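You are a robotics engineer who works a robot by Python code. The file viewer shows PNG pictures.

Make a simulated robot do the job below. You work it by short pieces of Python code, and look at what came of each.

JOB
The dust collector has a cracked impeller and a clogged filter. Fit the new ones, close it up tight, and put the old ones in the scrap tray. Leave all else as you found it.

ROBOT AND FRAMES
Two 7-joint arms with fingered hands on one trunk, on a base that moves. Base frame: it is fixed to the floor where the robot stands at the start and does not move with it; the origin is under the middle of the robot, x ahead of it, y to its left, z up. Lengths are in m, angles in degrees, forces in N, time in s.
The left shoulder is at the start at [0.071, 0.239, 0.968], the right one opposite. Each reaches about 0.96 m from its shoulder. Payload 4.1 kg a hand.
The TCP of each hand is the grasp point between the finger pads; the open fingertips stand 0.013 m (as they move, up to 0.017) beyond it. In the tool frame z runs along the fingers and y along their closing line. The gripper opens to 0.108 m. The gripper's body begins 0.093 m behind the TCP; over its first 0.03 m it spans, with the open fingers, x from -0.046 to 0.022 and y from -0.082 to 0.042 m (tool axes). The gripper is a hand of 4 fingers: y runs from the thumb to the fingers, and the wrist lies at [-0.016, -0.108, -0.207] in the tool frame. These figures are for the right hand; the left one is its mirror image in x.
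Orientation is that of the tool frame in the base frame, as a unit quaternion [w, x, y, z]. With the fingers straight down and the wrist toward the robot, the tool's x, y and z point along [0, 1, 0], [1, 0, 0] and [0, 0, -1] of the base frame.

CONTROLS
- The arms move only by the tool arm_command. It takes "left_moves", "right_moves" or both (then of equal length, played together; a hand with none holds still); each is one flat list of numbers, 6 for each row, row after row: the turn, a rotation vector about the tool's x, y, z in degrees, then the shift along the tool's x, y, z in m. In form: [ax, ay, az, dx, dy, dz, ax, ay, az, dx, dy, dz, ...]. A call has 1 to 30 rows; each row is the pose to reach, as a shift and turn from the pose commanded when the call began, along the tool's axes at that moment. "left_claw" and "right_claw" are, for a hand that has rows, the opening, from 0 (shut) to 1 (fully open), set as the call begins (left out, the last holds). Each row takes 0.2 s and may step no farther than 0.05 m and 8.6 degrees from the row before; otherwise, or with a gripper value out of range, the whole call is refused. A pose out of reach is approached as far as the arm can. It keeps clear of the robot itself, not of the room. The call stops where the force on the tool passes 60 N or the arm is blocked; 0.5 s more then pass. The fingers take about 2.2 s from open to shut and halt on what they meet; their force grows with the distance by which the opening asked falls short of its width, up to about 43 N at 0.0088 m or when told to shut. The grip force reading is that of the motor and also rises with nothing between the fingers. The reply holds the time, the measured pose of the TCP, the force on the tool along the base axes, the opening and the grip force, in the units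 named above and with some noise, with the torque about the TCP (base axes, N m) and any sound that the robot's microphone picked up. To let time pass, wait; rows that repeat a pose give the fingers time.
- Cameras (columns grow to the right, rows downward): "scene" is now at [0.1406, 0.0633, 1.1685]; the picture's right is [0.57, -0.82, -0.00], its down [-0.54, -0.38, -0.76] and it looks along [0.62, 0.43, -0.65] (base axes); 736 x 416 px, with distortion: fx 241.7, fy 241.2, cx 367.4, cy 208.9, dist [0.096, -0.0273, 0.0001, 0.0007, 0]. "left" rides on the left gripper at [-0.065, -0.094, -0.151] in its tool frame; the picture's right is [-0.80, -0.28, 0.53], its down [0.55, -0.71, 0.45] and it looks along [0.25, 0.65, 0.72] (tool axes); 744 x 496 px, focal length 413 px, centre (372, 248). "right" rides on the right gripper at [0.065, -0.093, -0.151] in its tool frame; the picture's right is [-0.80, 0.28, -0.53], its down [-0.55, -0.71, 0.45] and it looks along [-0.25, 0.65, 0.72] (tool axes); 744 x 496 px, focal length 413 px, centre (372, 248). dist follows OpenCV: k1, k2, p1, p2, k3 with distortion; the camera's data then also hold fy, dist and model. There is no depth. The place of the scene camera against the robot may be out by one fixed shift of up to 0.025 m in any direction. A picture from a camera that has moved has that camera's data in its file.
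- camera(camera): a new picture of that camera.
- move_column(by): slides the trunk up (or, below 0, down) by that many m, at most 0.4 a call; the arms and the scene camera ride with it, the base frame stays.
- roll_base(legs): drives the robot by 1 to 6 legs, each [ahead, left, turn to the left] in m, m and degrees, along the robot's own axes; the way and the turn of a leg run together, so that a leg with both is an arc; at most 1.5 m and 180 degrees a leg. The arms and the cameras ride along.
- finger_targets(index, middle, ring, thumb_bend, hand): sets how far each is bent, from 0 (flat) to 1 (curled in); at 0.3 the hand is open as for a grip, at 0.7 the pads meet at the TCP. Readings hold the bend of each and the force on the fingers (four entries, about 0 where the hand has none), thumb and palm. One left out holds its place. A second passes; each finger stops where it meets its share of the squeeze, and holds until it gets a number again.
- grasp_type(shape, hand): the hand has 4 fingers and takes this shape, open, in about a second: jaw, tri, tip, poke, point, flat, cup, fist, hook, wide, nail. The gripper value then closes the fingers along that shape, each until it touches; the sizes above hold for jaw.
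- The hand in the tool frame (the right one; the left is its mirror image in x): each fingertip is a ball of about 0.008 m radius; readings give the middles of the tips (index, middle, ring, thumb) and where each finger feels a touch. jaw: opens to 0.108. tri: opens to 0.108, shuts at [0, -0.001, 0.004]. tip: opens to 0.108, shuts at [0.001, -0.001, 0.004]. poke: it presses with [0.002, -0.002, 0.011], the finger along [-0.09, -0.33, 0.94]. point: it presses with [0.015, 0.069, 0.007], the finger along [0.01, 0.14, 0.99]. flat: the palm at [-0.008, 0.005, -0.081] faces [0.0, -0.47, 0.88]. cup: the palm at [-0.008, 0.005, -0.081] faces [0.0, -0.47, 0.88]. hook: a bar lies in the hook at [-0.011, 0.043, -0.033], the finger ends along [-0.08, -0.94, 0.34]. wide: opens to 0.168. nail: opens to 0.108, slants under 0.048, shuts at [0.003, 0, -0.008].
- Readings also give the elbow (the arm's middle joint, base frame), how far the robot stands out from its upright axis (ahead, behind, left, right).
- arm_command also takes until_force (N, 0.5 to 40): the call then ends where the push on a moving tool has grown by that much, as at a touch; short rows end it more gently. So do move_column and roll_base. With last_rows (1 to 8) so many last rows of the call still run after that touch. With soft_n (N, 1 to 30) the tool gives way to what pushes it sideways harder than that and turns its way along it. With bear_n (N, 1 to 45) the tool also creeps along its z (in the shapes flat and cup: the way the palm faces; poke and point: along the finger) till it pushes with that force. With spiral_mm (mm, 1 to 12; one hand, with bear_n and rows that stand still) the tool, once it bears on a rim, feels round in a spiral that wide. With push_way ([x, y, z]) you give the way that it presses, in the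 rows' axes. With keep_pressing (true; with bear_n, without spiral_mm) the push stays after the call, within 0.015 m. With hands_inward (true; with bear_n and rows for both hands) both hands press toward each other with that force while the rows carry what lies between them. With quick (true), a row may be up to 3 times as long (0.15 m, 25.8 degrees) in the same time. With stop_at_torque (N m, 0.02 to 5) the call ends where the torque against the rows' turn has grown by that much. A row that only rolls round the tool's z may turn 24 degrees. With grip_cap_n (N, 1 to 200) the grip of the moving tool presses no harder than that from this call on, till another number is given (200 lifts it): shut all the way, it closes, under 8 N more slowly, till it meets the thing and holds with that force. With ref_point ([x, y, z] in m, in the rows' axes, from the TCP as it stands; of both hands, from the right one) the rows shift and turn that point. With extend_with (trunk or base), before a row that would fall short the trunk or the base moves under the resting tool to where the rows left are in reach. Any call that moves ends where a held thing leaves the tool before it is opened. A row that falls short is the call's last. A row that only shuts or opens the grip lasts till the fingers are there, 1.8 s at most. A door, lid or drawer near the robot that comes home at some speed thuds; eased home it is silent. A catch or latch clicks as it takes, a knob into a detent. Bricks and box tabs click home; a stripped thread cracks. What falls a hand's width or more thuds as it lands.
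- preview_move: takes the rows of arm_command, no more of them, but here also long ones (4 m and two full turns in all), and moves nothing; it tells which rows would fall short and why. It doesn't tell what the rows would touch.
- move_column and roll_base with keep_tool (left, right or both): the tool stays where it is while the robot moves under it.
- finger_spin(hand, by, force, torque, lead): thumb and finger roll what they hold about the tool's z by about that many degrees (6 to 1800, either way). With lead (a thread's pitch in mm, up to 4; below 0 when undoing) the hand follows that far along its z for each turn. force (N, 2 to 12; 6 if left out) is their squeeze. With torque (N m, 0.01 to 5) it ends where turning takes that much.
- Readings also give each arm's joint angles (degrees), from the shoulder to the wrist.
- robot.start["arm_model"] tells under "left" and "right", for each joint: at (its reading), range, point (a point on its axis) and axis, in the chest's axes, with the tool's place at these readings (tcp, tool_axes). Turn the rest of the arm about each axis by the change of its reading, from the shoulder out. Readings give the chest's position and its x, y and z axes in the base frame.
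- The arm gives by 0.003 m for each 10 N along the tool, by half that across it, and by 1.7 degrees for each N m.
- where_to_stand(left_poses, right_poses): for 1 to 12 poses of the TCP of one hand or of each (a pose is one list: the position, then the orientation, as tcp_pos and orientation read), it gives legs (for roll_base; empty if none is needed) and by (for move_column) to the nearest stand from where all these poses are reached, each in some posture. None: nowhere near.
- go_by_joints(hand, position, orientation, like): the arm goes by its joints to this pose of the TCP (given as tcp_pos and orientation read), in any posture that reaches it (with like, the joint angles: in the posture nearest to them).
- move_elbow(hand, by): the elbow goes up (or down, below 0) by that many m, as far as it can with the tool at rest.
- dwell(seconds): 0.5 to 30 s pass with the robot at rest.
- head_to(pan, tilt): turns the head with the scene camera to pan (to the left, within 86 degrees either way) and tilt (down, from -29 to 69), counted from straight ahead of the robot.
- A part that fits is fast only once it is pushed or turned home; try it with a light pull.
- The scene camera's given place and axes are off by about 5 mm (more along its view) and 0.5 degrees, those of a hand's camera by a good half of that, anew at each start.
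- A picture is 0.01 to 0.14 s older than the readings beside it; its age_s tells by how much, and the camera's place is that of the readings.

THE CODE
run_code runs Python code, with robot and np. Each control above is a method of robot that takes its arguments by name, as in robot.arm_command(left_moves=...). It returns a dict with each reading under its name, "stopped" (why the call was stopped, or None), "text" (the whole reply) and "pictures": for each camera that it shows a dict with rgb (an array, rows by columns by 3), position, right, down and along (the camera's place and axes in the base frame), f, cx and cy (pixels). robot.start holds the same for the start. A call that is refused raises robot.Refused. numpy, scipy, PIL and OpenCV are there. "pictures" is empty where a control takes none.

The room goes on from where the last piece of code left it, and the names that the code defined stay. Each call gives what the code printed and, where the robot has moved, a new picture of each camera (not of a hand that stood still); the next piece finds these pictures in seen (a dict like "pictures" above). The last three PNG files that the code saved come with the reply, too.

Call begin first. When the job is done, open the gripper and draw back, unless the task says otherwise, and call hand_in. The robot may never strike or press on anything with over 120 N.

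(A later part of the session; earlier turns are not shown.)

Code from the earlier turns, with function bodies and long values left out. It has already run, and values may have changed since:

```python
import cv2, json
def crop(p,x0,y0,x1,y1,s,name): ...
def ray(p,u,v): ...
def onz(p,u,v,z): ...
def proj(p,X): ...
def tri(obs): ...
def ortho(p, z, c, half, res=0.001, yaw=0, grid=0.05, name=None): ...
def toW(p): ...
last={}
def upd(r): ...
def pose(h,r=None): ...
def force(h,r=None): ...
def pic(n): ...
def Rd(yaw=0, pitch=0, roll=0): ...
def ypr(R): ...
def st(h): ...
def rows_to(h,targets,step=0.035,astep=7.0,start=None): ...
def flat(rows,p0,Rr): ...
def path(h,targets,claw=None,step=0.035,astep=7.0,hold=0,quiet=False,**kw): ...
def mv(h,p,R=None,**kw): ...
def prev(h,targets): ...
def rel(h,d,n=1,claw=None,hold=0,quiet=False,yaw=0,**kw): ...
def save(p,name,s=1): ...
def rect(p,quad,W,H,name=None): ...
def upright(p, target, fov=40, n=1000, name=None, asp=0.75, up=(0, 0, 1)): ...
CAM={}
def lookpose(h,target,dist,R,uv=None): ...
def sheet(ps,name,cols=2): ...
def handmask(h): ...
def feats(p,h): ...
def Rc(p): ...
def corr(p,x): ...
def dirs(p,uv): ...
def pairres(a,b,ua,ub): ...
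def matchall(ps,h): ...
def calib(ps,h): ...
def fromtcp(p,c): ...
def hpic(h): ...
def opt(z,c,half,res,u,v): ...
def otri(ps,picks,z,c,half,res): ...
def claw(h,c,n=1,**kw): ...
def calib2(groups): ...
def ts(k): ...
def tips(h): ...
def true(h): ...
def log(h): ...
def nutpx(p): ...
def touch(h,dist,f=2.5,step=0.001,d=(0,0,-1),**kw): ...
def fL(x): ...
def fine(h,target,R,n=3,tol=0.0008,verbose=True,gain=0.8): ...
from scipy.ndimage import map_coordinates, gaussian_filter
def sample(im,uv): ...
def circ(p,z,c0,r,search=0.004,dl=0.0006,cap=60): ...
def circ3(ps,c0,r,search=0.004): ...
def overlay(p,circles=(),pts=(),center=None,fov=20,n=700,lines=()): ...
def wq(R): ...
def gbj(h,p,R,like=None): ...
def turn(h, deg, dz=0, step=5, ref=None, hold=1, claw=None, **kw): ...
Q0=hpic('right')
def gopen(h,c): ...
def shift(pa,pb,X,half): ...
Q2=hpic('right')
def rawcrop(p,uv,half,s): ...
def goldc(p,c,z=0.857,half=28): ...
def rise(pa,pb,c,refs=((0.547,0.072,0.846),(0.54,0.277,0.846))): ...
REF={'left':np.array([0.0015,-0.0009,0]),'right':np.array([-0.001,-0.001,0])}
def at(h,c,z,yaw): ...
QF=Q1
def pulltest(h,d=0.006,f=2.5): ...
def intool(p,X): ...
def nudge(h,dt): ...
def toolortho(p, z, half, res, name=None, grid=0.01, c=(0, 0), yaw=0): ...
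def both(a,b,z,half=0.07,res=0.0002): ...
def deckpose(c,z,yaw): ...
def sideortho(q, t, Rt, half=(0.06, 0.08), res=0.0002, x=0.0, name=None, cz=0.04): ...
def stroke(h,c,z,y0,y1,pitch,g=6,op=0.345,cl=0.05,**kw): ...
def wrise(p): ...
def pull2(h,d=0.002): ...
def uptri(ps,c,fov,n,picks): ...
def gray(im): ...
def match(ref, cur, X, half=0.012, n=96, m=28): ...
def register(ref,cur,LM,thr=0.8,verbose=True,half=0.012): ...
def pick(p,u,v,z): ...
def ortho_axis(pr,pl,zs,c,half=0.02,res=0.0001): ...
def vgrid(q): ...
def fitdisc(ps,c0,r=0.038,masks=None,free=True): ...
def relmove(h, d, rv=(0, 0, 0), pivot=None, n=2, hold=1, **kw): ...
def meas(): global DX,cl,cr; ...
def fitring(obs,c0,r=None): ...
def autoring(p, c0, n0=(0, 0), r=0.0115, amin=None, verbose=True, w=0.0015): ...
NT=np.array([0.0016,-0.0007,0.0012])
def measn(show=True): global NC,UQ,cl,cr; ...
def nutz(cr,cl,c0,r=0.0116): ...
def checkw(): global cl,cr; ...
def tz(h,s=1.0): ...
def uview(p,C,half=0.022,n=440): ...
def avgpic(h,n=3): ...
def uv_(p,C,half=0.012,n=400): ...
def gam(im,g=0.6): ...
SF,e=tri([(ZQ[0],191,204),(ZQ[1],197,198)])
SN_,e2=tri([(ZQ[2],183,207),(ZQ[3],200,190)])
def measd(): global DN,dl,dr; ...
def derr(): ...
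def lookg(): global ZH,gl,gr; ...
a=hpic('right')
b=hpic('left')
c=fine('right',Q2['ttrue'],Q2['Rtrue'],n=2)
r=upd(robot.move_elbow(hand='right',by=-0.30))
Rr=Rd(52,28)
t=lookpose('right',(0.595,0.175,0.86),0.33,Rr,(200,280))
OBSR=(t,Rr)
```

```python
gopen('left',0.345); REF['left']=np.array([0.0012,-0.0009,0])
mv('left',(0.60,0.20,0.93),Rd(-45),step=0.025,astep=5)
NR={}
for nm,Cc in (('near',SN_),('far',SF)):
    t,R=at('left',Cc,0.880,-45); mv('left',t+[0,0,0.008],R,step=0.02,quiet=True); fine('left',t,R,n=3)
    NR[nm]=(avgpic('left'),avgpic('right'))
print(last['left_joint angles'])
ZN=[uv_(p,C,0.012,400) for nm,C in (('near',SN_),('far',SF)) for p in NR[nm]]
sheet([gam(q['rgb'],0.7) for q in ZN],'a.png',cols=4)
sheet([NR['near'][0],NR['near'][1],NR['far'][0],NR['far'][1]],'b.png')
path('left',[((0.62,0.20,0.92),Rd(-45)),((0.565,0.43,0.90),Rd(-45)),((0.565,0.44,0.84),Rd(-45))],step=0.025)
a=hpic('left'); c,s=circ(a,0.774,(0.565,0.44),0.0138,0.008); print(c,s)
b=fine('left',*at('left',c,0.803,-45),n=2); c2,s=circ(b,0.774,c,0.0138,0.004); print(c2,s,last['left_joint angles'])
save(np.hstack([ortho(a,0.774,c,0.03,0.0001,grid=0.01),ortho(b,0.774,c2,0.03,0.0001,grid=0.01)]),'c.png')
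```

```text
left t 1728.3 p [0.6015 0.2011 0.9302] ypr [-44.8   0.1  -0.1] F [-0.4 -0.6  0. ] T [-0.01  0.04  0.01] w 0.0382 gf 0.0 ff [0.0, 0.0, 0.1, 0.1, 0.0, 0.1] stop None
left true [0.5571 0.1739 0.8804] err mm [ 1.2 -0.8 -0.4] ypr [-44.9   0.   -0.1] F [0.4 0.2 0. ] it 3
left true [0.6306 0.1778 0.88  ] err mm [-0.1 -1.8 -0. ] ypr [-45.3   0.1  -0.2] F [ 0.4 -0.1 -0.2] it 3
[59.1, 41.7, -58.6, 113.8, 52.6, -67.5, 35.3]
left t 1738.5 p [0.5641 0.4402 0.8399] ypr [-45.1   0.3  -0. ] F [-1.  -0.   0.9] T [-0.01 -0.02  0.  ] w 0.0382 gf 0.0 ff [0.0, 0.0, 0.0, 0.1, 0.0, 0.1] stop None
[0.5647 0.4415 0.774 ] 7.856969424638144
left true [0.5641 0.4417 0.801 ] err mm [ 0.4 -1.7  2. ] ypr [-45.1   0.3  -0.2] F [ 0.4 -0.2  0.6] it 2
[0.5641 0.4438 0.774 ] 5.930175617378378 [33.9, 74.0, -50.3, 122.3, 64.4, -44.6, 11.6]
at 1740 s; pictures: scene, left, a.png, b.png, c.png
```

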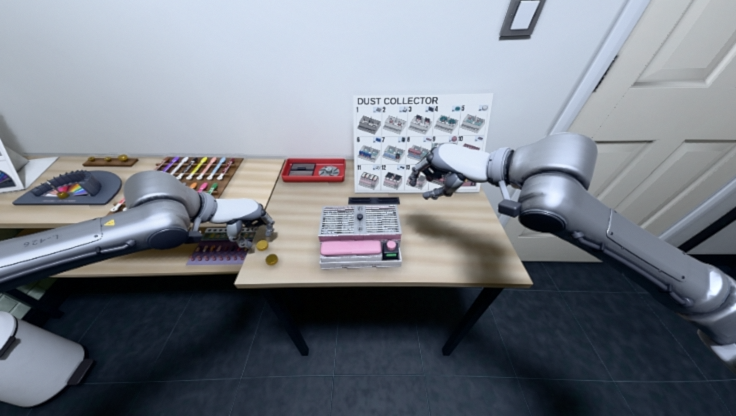

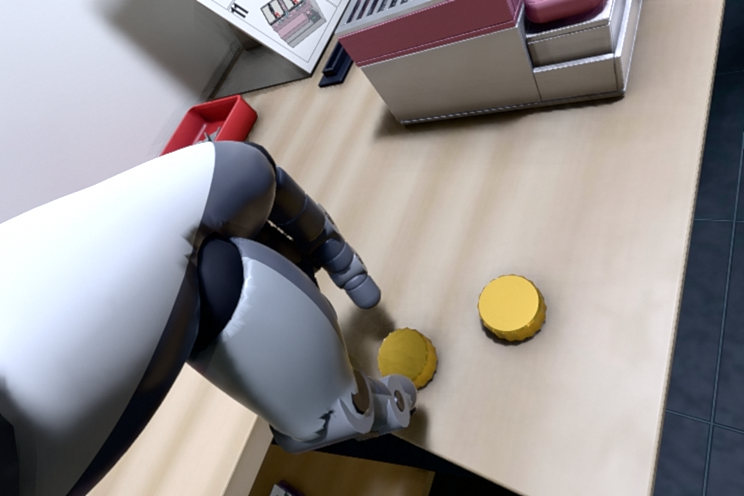

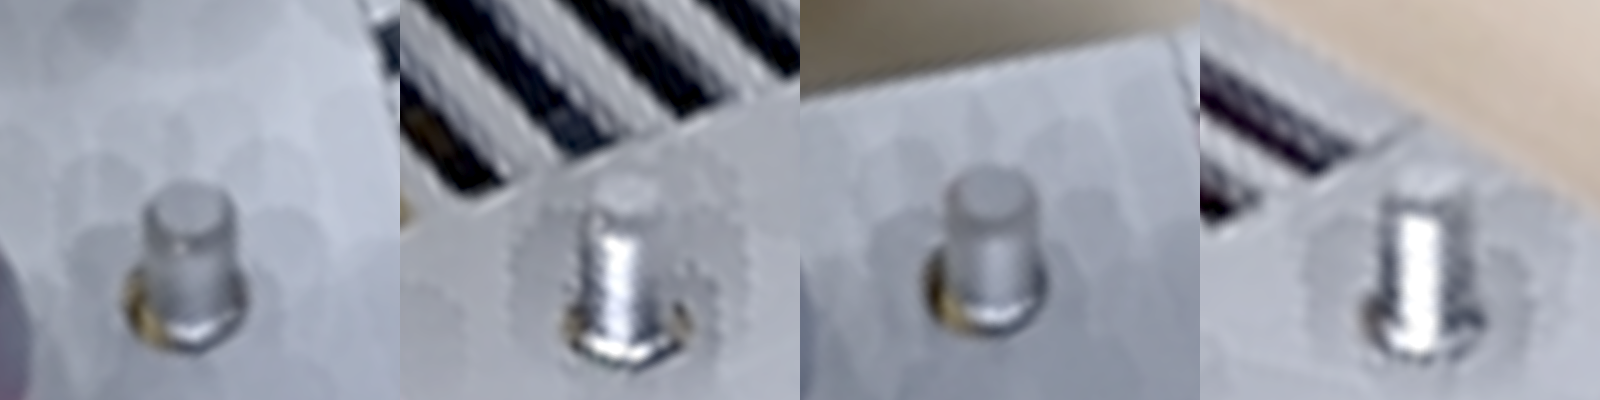

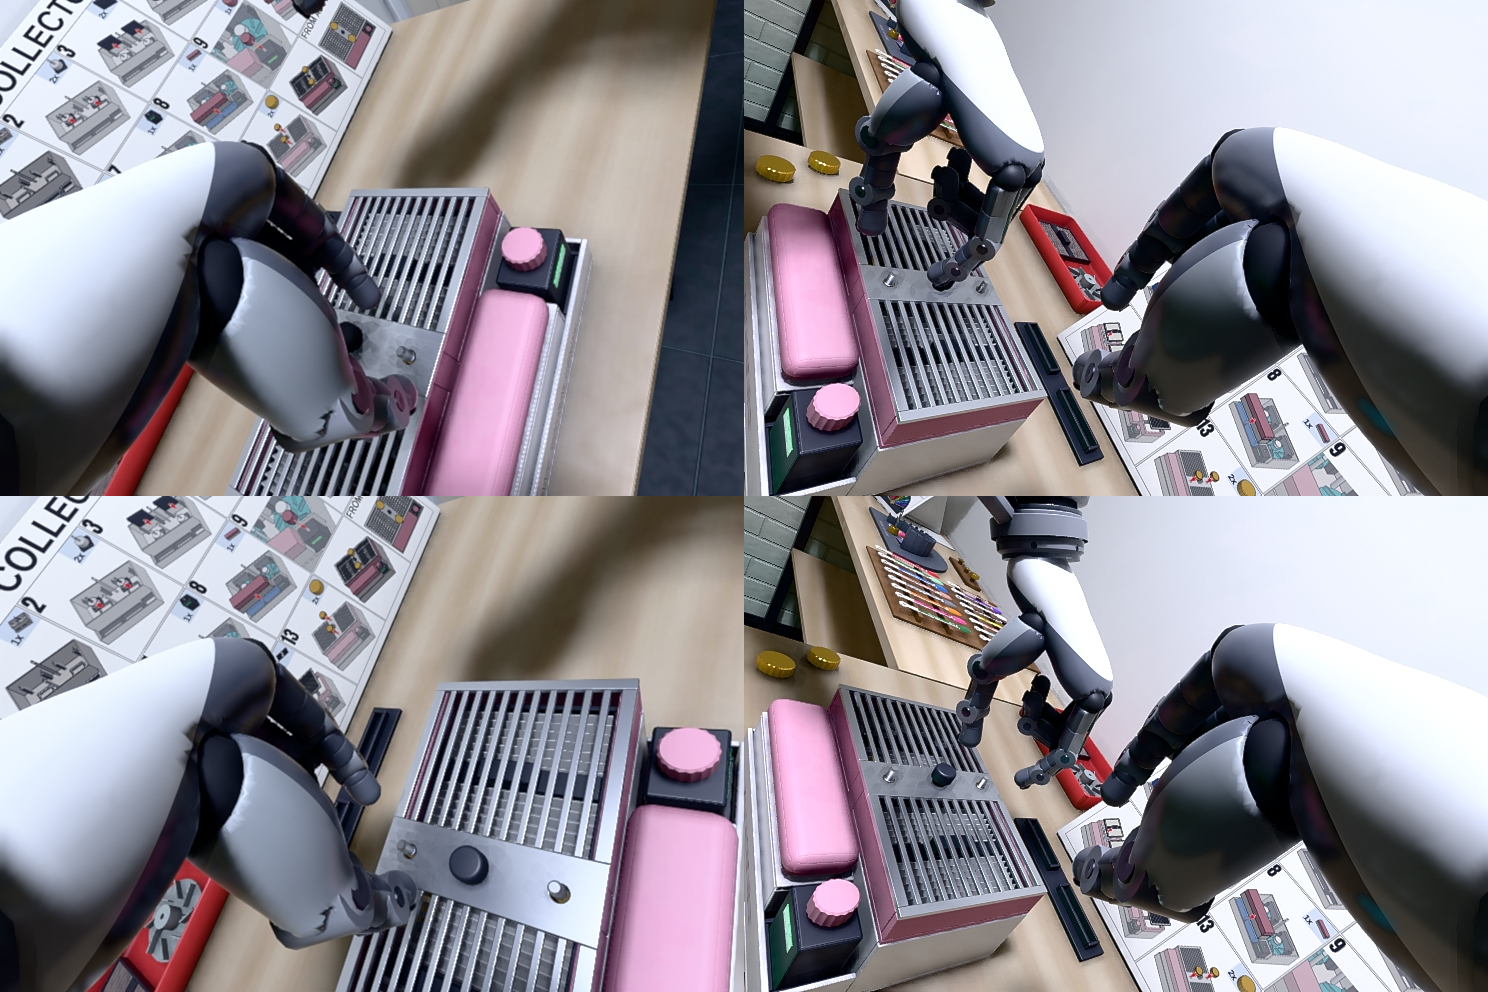

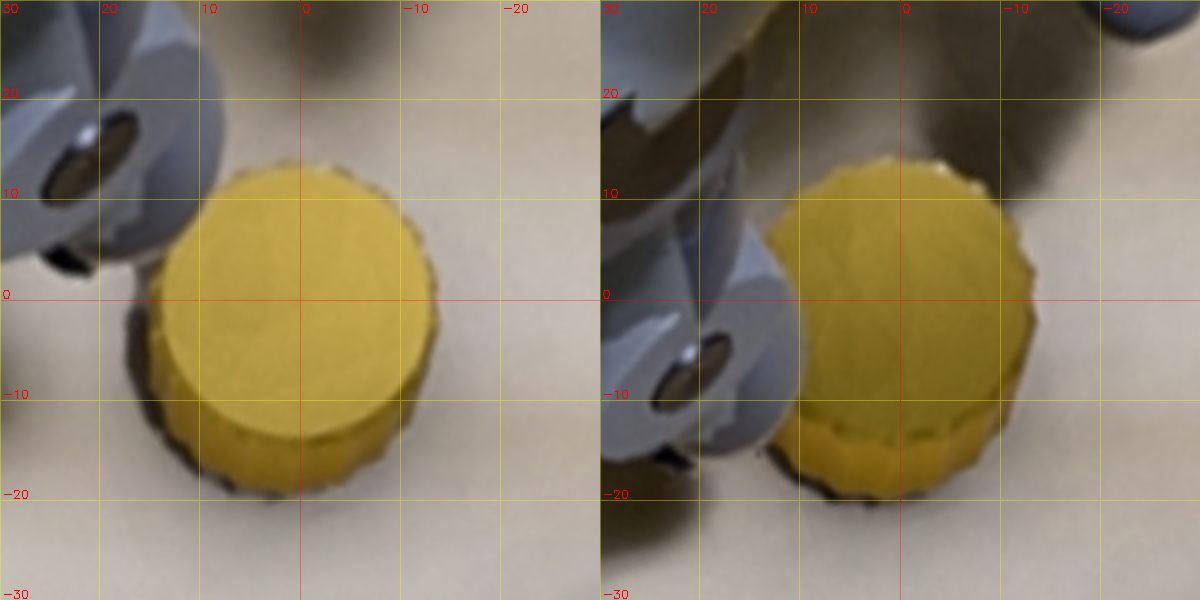

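```python
NS={}
NS['near'],e=tri([(ZN[0],189,211),(ZN[1],226,192)]); NS['far'],e2=tri([(ZN[2],192,192),(ZN[3],227,183)]); print(NS,e,e2)
def around(c,yaw):
    p=fine('left',*at('left',c,0.787,yaw),n=2)
    c3,s=circ(p,0.774,c,0.0138,0.004); print(c3,intool(p,c3))
    p=fine('left',*at('left',c3,0.781,yaw),n=2)
    touch('left',0.012,f=2.0,step=0.0008)
    a=hpic('left'); print(a['ttrue'],ypr(a['Rtrue'])); print(last['left_fingertips'], last.get('left_touch'))
    c4,s=circ(a,0.774,c3,0.0138,0.004); print(c4,intool(a,c4))
    save(np.hstack([toolortho(a,0.774-a['ttrue'][2],0.035,0.0001),upright(a,c4,22,700,asp=1)['rgb']]),'a.png')
    return a,c4
a,c4=around(c2+[0,0.0003,0],-45)
```

```text
{'near': array([0.5597, 0.1752, 0.8538]), 'far': array([0.6323, 0.1777, 0.8546])} [0.001, 0.001] [0.0007, 0.0007]
left true [0.5651 0.4421 0.7881] err mm [-1.2  0.6 -1.1] ypr [-45.2   0.3  -0.1] F [ 0.4 -0.3 -0.4] it 2
[0.5669 0.4423 0.774 ] [0.0014 0.0011 0.0141]
left true [0.5652 0.4412 0.781 ] err mm [ 1.5 -0.4  0. ] ypr [-45.2   0.2  -0.2] F [0. 0. 0.] it 2
left t 1745.6 p [0.566  0.4413 0.7739] ypr [-45.1   0.2  -0.1] F [-0.1  0.3  0.5] T [ 0.   -0.04 -0.03] w 0.0383 gf 0.0 ff [0.2, 0.0, 0.1, 0.0, 0.0, 0.1] stop stopped in row 14 (left hand): the force on the tool changed by as much as was asked; the commanded pose now lies on the row's line, as far along as the tool got
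[0.5667 0.4398 0.7724] [-45.2177   0.3274  -0.2299]
[[-0.0004, 0.0254, 0.0038], [0.0089, -0.0034, -0.0512], [0.0273, -0.0078, -0.0598], [0.0024, -0.0266, 0.0032]] [[-0.0074, 0.0499, 0.0032], [0.0098, 0.0492, 0.0042], [0.0276, 0.0497, 0.0006], [0.0072, -0.0548, 0.0001]]
[0.5657 0.4415 0.774 ] [ 0.0005 -0.0019 -0.0016]
at 1746 s; pictures: scene, left, a.png
```

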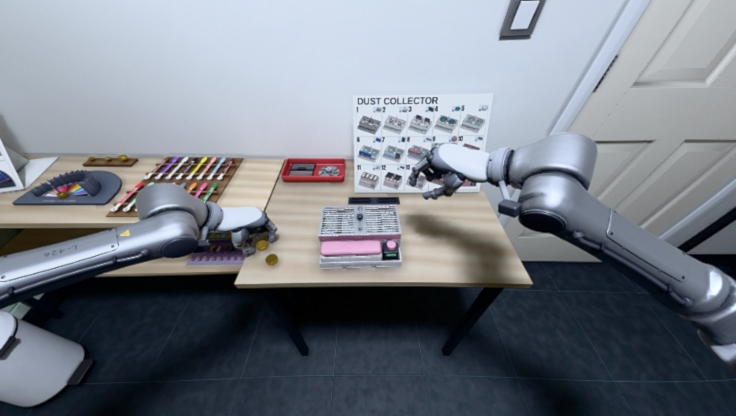

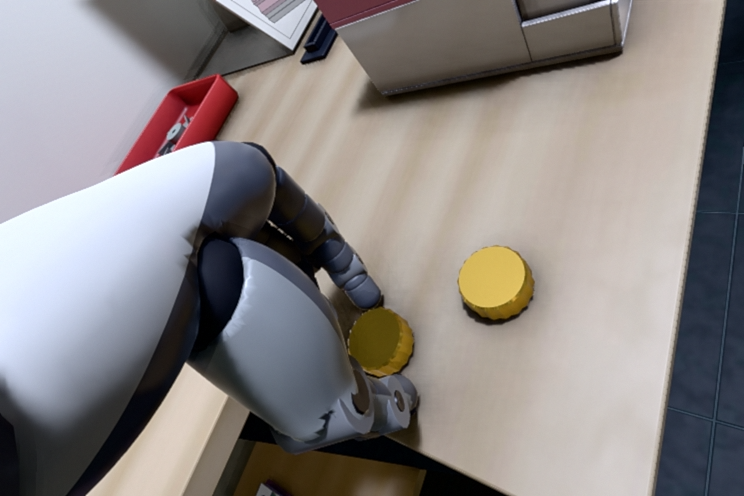

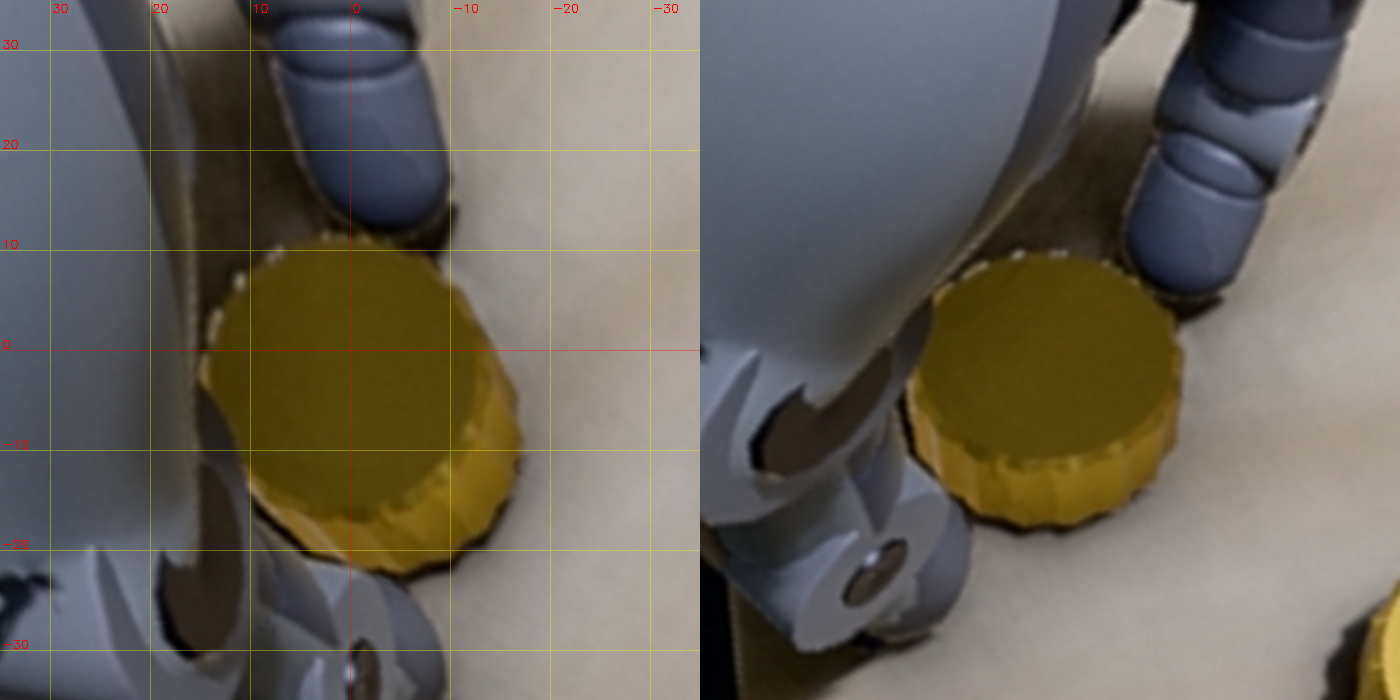

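```python
KN0=a
claw('left',0.05,n=6,grip_cap_n=6); st('left'); KN1=hpic('left'); print(KN1['ttrue'],last['left_fingertips'], last.get('left_touch'))
rel('left',(0,0,0.014),n=7,hold=2); KN2=hpic('left'); print(KN2['ttrue'],last['left_fingertips'], last.get('left_touch'))
save(np.hstack([toolortho(q,0.0005,0.028,0.0001,grid=0.005) for q in (KN0,KN1,KN2)]),'a.png')
```

```text
left t 1747.3 p [0.566  0.4415 0.7739] ypr [-45.1   0.3  -0. ] F [-0.9  0.1 -0.3] T [ 0.01 -0.03 -0.02] w 0.0244 gf 6.3 ff [6.4, 0.1, 0.0, 0.1, 5.7, 0.1] stop None
[0.5667 0.4401 0.7724] [[-0.001, 0.0186, 0.0035], [0.0085, -0.0045, -0.0596], [0.0268, -0.0061, -0.0691], [0.0005, -0.0202, 0.0032]] [[-0.0005, 0.0131, 0.0041], None, None, [0.0007, -0.0128, 0.0021]]
left t 1749.3 p [0.5665 0.4414 0.7878] ypr [-45.1   0.3  -0. ] F [ 0.3  0.4 -0.8] T [ 0.    0.   -0.01] w 0.0244 gf 6.0 ff [5.7, 0.0, 0.0, 0.0, 5.6, 0.0] stop None
[0.5663 0.4414 0.7864] [[-0.001, 0.0186, 0.0035], [0.0089, -0.0028, -0.0636], [0.0274, -0.0037, -0.0695], [0.0005, -0.0202, 0.0032]] [[0.0, 0.0135, 0.0023], None, None, [0.0005, -0.0139, 0.0025]]
at 1749 s; pictures: scene, left, a.png
```

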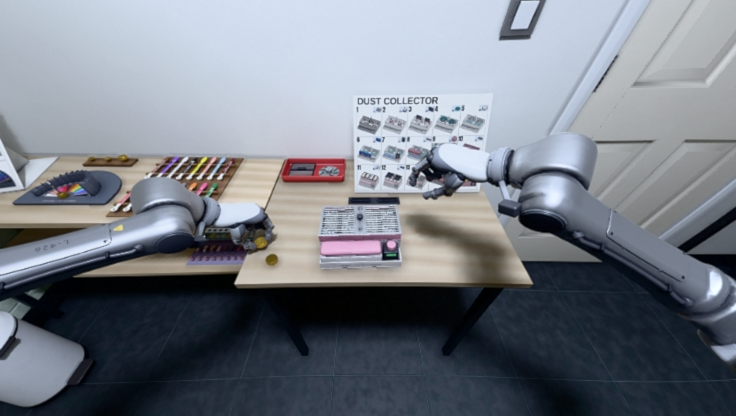

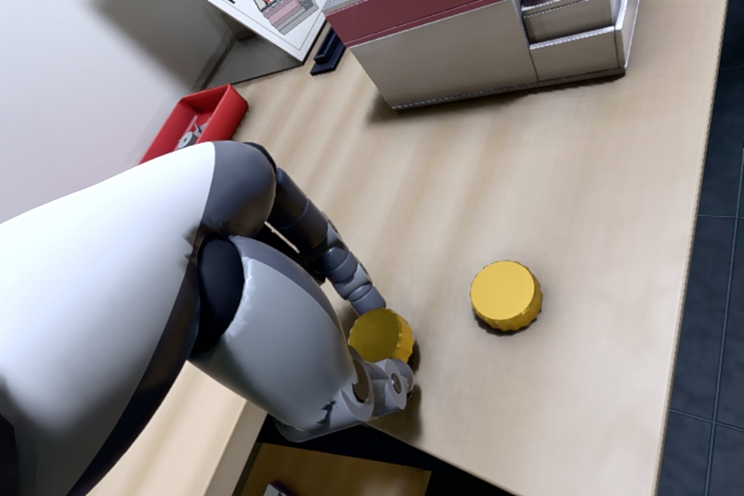

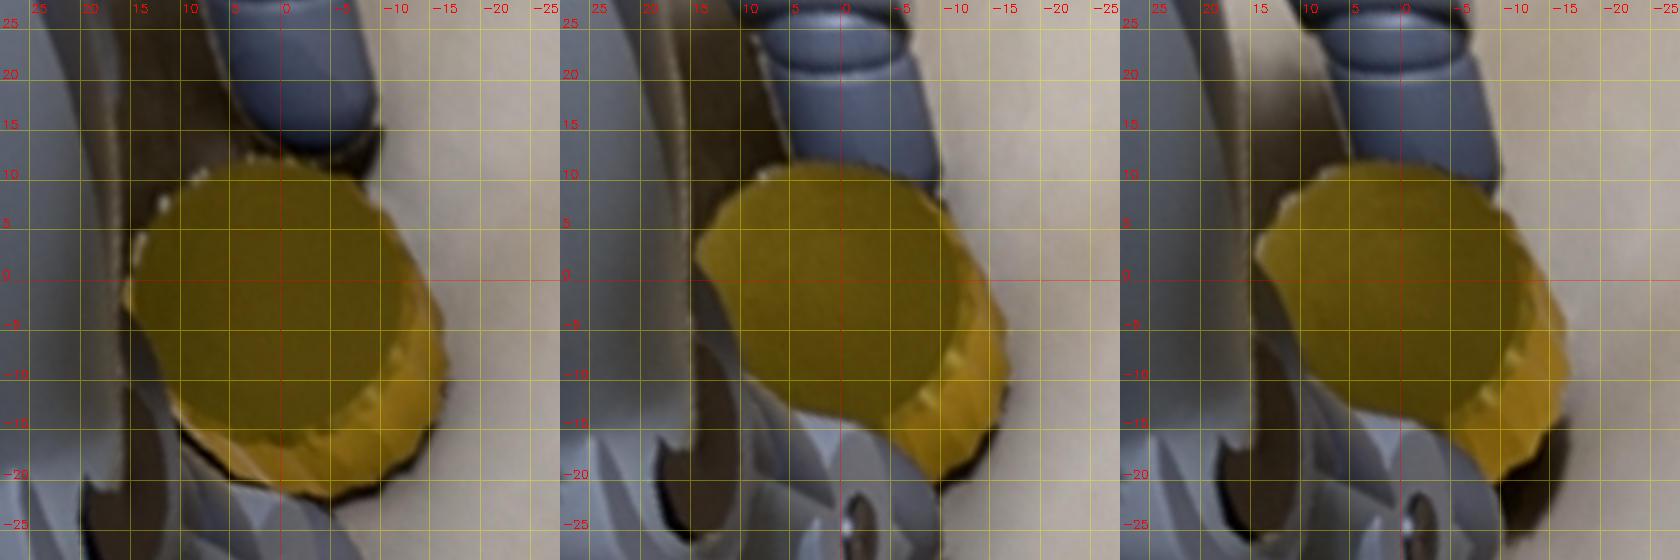

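```python
LNL={'far':[pick(NR['far'][0],u,v-496,z) for u,v,z in [(440,682,.846),(638,680,.846),(688,752,.825),(468,862,.859),(557,888,.853),(400,712,.765),(290,635,.80),(640,812,.82),(725,815,.82),(610,865,.846),(600,950,.846),(393,525,.82),(165,530,.9),(120,600,.83)]],
     'near':[pick(NR['near'][0],u,v,z) for u,v,z in [(352,190,.846),(488,189,.846),(522,245,.825),(585,240,.79),(490,295,.82),(545,300,.82),(447,338,.846),(345,40,.80),(160,100,.84),(310,80,.78),(80,120,.88),(425,410,.846)]]}
LNR=[pick(NR['far'][1],u-744,v-496,z) for u,v,z in [(833,900,.825),(898,912,.846),(1046,893,.846),(841,686,.846),(776,662,.774),(790,865,.82),(852,868,.82),(775,705,.82),(1028,822,.765),(1090,955,.765),(1215,965,.78),(900,600,.77),(880,520,.80)]]
def lookn(nm,show=True):
    global nl,nr,NC,ZK
    nl=register(NR[nm][0],hpic('left'),LNL[nm],verbose=False); nr=register(NR[nm][1],hpic('right'),LNR,verbose=False)
    NC=nl['ttrue']+nl['Rtrue']@NT; S=NS[nm]
    print('nut',NC,'off',((NC-S)*1000).round(1),'tcp',nl['ttrue'],ypr(nl['Rtrue']).round(1),'F',force('left').round(1))
    if show:
        Cc=np.r_[S[:2],0.864]; ZK=[uv_(p,Cc,0.028,840) for p in (nl,nr)]; ims=[]
        for q in ZK:
            im=gam(q['rgb'],0.75).copy(); a=np.linspace(0,2*np.pi,40)
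            for uv in proj(q,NC+0.0136*np.c_[np.cos(a),np.sin(a),0*a]): cv2.circle(im,tuple(int(round(x)) for x in uv),1,(255,0,0),-1)
            cv2.polylines(im,[proj(q,np.array([np.r_[S[:2],0.84],np.r_[S[:2],0.885]])).round().astype(np.int32)],False,(0,255,0),1)
            cv2.drawMarker(im,tuple(int(round(v)) for v in proj(q,NC)),(255,0,0),cv2.MARKER_CROSS,12,1); ims.append(im)
        sheet(ims,'a.png')
NT=np.array([0.0012,-0.002,-0.0005])
p,R=pose('left')
t=np.r_[SF[:2],0.880]-Rd(-45)@np.r_[NT[:2],0]
path('left',[(np.r_[p[:2],0.88],Rd(-45)),((0.62,0.28,0.905),Rd(-45)),(t+[0,0,0.02],Rd(-45))],step=0.018,hold=1)
fine('left',t,Rd(-45),n=3); print(last['left_touch'])
lookn('far')
```

```text
left t 1755.1 p [0.6323 0.1748 0.8983] ypr [-45.1  -0.1   0.1] F [-0.1 -0.6 -0.5] T [ 0.02 -0.01 -0.02] w 0.0244 gf 5.9 ff [5.7, 0.0, 0.0, 0.1, 5.6, 0.0] stop None
left true [0.6313 0.1754 0.8807] err mm [ 0.1 -0.1 -0.7] ypr [-45.2   0.1   0.2] F [ 0.1  0.5 -1. ] it 3
[[-0.0003, 0.0126, 0.0032], None, None, [0.0006, -0.0136, 0.002]]
nut [0.6306 0.1778 0.8817] off [-1.8  0.2 27.1] tcp [0.6311 0.1756 0.8812] [-45.3  -0.    0.2] F [ 0.1  0.5 -1. ]
at 1757 s; pictures: scene, left, a.png
```

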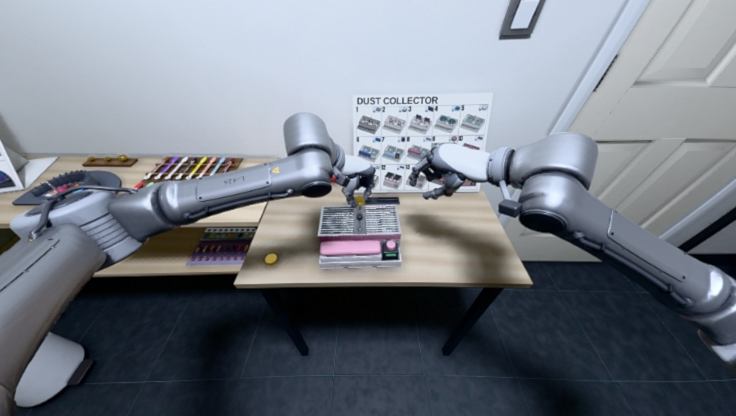

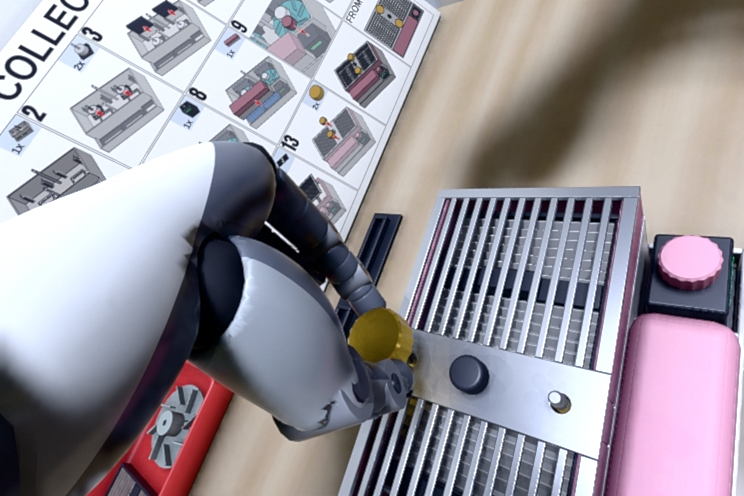

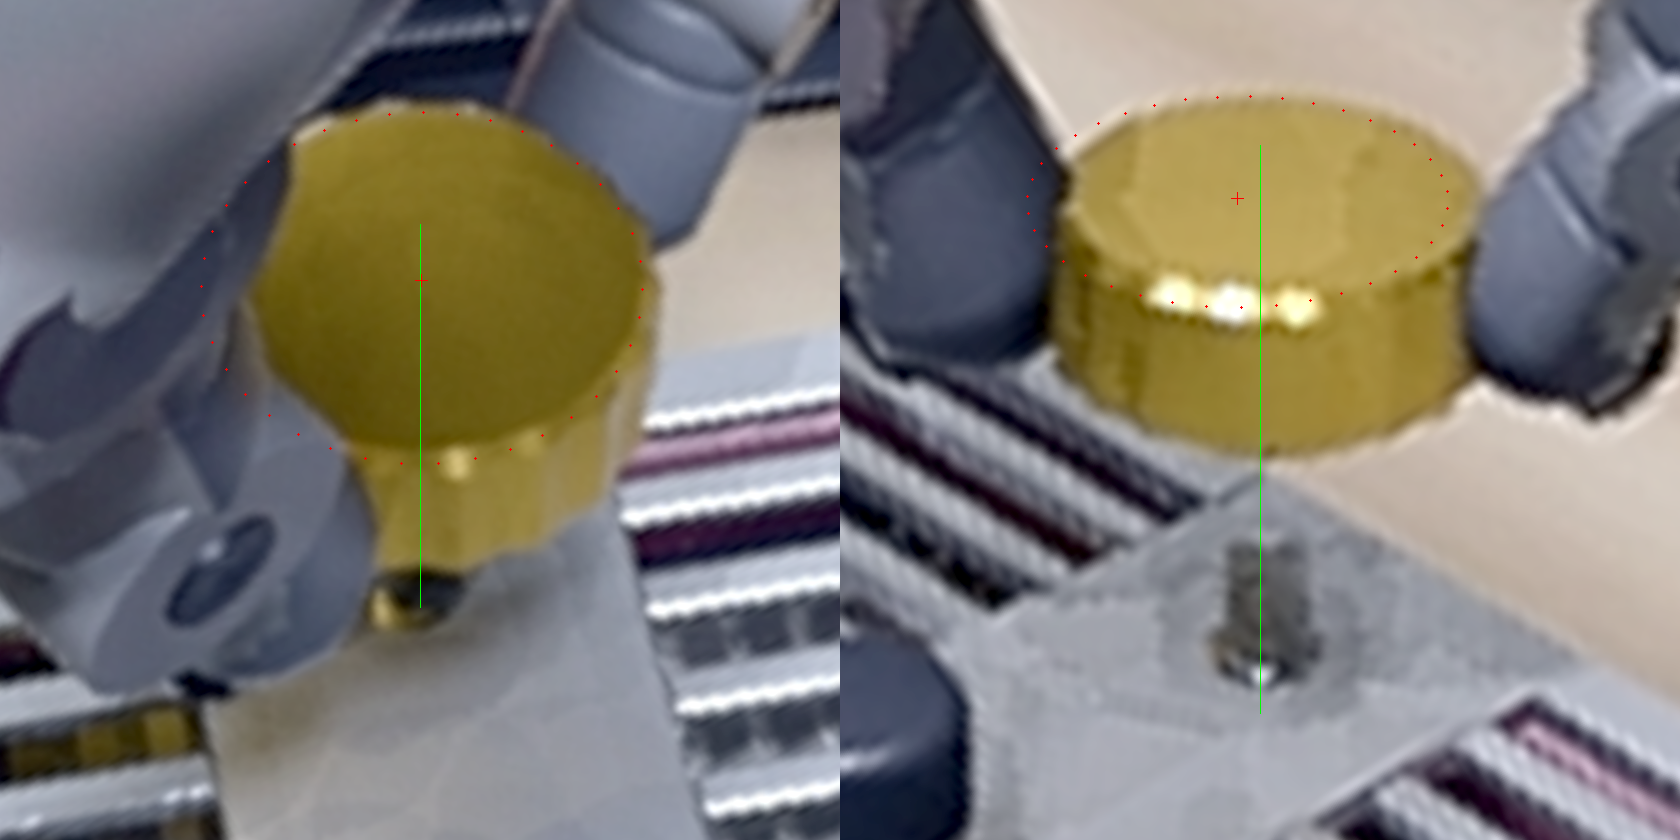

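```python
X,e=tri([(ZK[0],424,274),(ZK[1],430,195)]); print(X,e,(X-NS['far'])*1000); NT=intool(nl,X); print(NT)
d=NS['far'][:2]-X[:2]
relmove('left',(d[0],d[1],-0.0105),n=5); lookn('far')
```

```text
[0.6324 0.1774 0.8809] [0.0006, 0.0006] [ 0.0087 -0.3028 26.3246]
[ 0.0021 -0.0004  0.0002]
nut [0.6327 0.1782 0.8697] off [ 0.3  0.6 15.1] tcp [0.6314 0.1765 0.87  ] [-45.3  -0.3  -0.1] F [ 0.1  0.6 -0.6]
at 1758 s; pictures: scene, left, a.png
```

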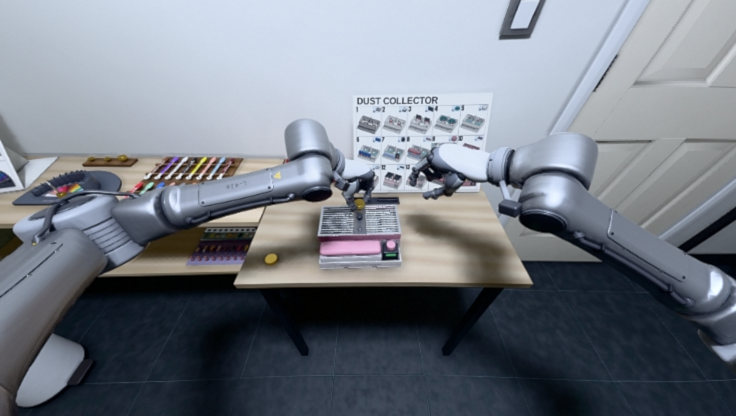

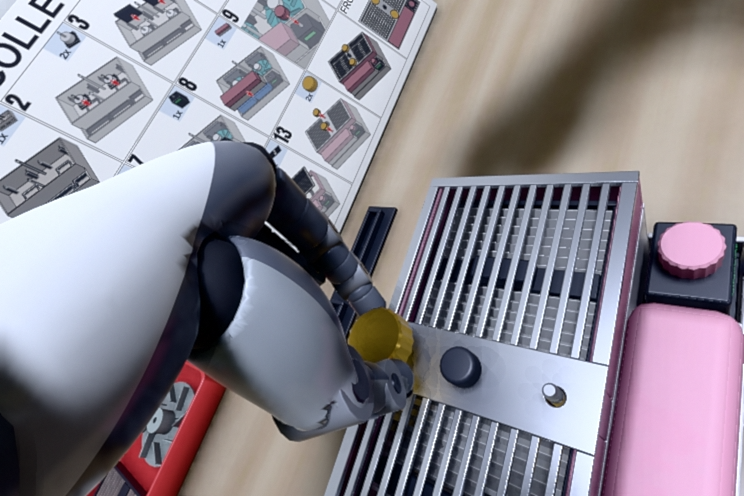

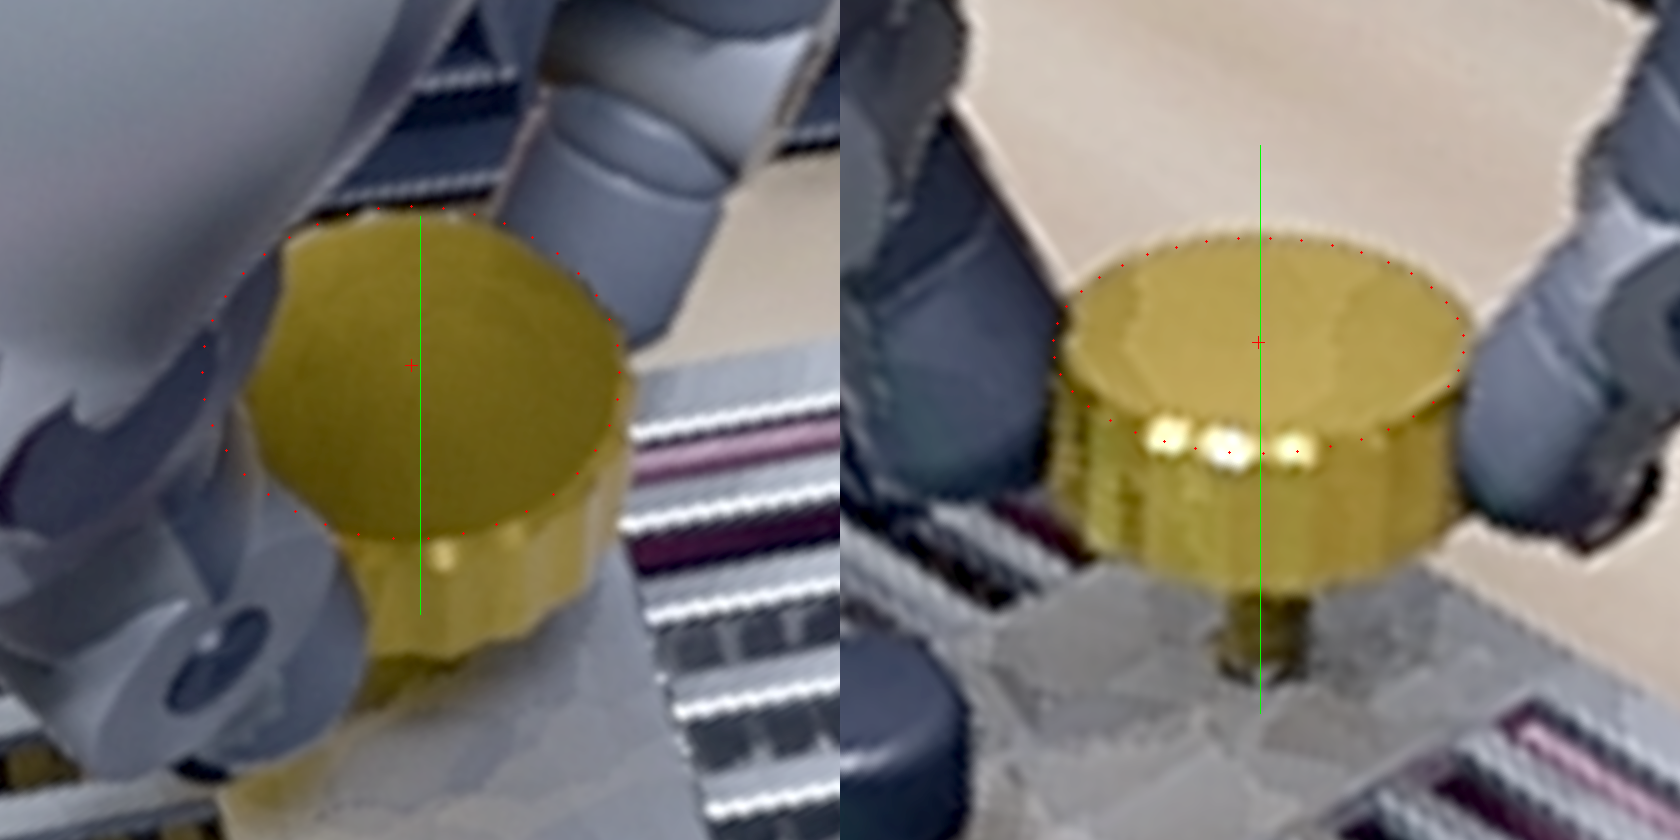

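```python
relmove('left',(0.0001,-0.0006,-0.0008),n=2); lookn('far',False)
d=(NS['far'][:2]+[0.0002,0]-NC[:2])*0.5
r=relmove('left',(d[0],d[1],-0.009),n=15,until_force=2.0); print(r['stopped'],r.get('sound')); lookn('far'); print(last['left_touch'])
```

```text
nut [0.6315 0.178  0.8701] off [-0.8  0.3 15.5] tcp [0.6303 0.1762 0.8703] [-45.2  -0.1   0.1] F [-0.3  0.  -1.1]
stopped in row 15 (left hand): the force on the tool changed by as much as was asked; the commanded pose now lies on the row's line, as far along as the tool got None
nut [0.6325 0.1774 0.862 ] off [ 0.1 -0.2  7.4] tcp [0.6312 0.1757 0.8622] [-45.2  -0.4   0.2] F [0.4 1.1 0.6]
[[0.0005, 0.0125, 0.0028], None, None, [0.0014, -0.0142, 0.0027]]
at 1763 s; pictures: scene, left, a.png
```

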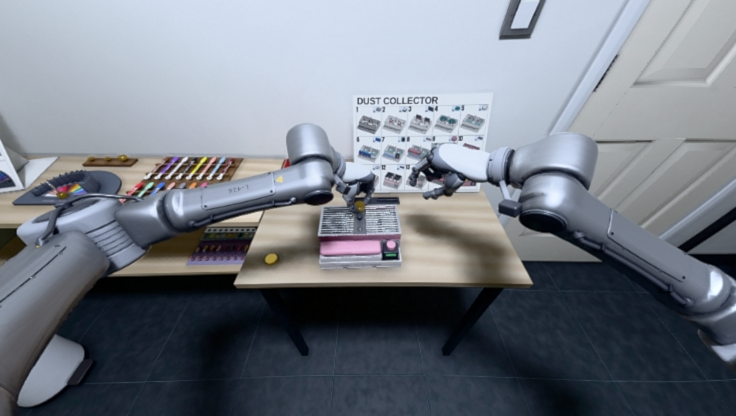

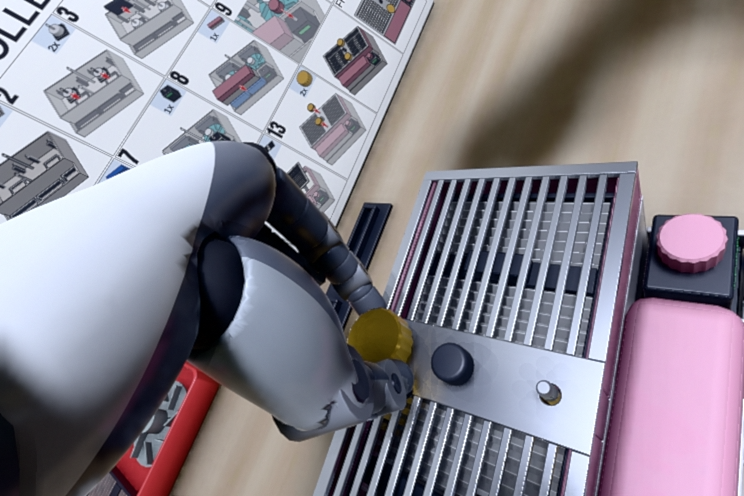

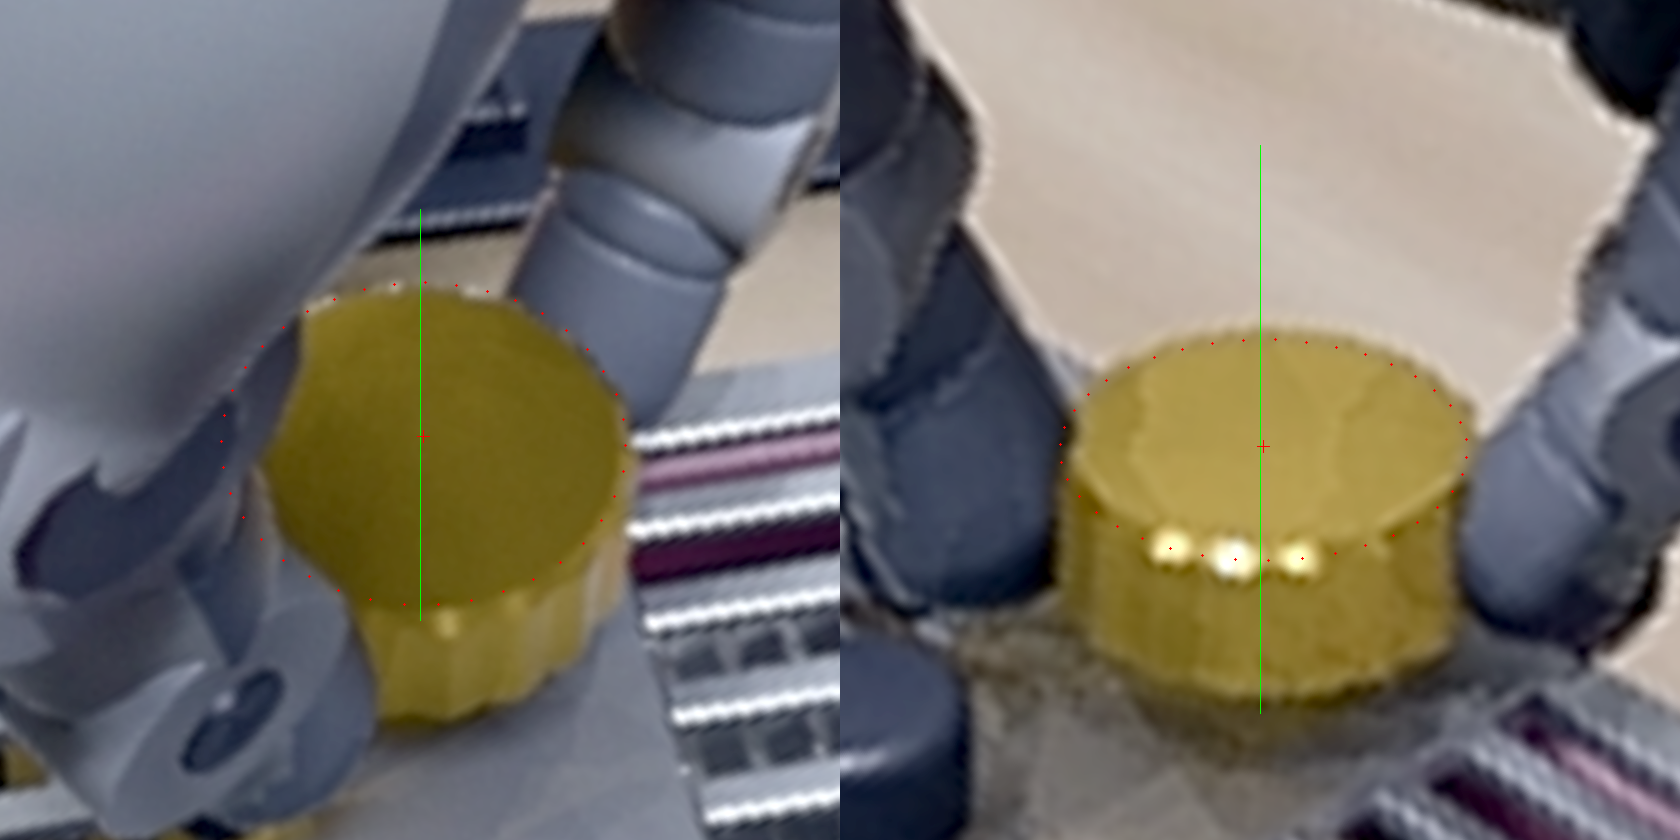

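```python
def goldz(nm,z0,p=None):
    p=p or register(NR[nm][1],hpic('right'),LNR,verbose=False)
    q=uv_(p,np.r_[NS[nm][:2],0.858],0.028,840); im=q['rgb'].astype(float)
    Y=(im[...,0]+im[...,1])/2-im[...,2]; Y=Y/(im.sum(2)/3+20)
    prof=gaussian_filter(Y[:,385:465].mean(1),2); rows=np.where(prof>0.45)[0]
    g=np.diff(prof); k=rows[0]-15+np.argmax(g[rows[0]-15:rows[0]+15]); w=np.clip(g[k-8:k+9],0,None); top=(np.arange(k-8,k+9)*w).sum()/w.sum()+0.5
    o=p['position']; u=NS[nm][:2]-o[:2]; u/=np.linalg.norm(u); B=NS[nm][:2]+u*0.0138
    zs=np.linspace(0.85,0.87,41); vs=proj(q,np.c_[np.tile(B,(41,1)),zs])[:,1]
    return float(np.interp(top,vs[::-1],zs[::-1])),q
print('start',goldz('far',0.862)[0])
REF['left']=np.array([0.0015,-0.0007,0])
r=turn('left',-90,dz=-0.0004,step=4,ref=np.r_[NT[:2],0],hold=2); st('left'); print(r.get('sound'))
gopen('left',0.345)
FC=np.array([0.6315,0.1773]); z=0.8612; GT=90; GQ=[]
def gstrokes(nm,Cc,n,g=6,tq=0.12,y0=-42,y1=-135):
    global z,GT
    for k in range(n):
        r=stroke('left',Cc,z,y0,y1,0.0014,g=g,op=0.345,stop_at_torque=tq)
        if r['stopped']: break
        z=max(z-0.00026,0.8588); GT+=y0-y1
    t,Rt,p=true('left'); turn('left',y0-ypr(Rt)[0],step=7,ref=REF['left'],hold=0)
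    h,q=goldz(nm,z); GQ.append(q); print('GT',GT,'nut top',round(h,5),last['left_joint angles'])
    sheet([cv2.resize(gam(q['rgb'],0.75),None,fx=0.7,fy=0.7) for q in GQ[-3:]],'a.png',cols=3)
    return r
gstrokes('far',FC,3)
```

```text
start 0.862404862696239
left t 1767.7 p [0.6317 0.1785 0.8623] ypr [-134.8   -0.    -0.5] F [-0.6 -0.4 -0.8] T [-0.04  0.05  0.05] w 0.0239 gf 5.8 ff [6.1, 0.0, 0.0, 0.0, 5.4, 0.0] stop None
None
z0 0.8623 z1 0.8596 yaw -135 w 0.024 0.0241 gf 5.7 tipy -0.6 F0 [-0.2  0.1  0.5] F1 [-0.1 -0.7  0.2] Tz 0.02  
z0 0.8616 z1 0.8609 yaw -135 w 0.0205 0.0216 gf 6.5 tipy -0.6 F0 [ 0.5 -0.4  0.9] F1 [-0.4 -0.9 -1.1] Tz 0.07  
z0 0.8603 z1 0.8611 yaw -135 w 0.023 0.0216 gf 6.0 tipy -0.6 F0 [ 0.1 -1.8 -0.2] F1 [ 0.9 -1.8  0.8] Tz 0.02  
GT 369 nut top 0.86136 [63.9, 44.2, -68.9, 113.5, 49.4, -61.2, 44.8]
at 1805 s; pictures: scene, left, a.png
```

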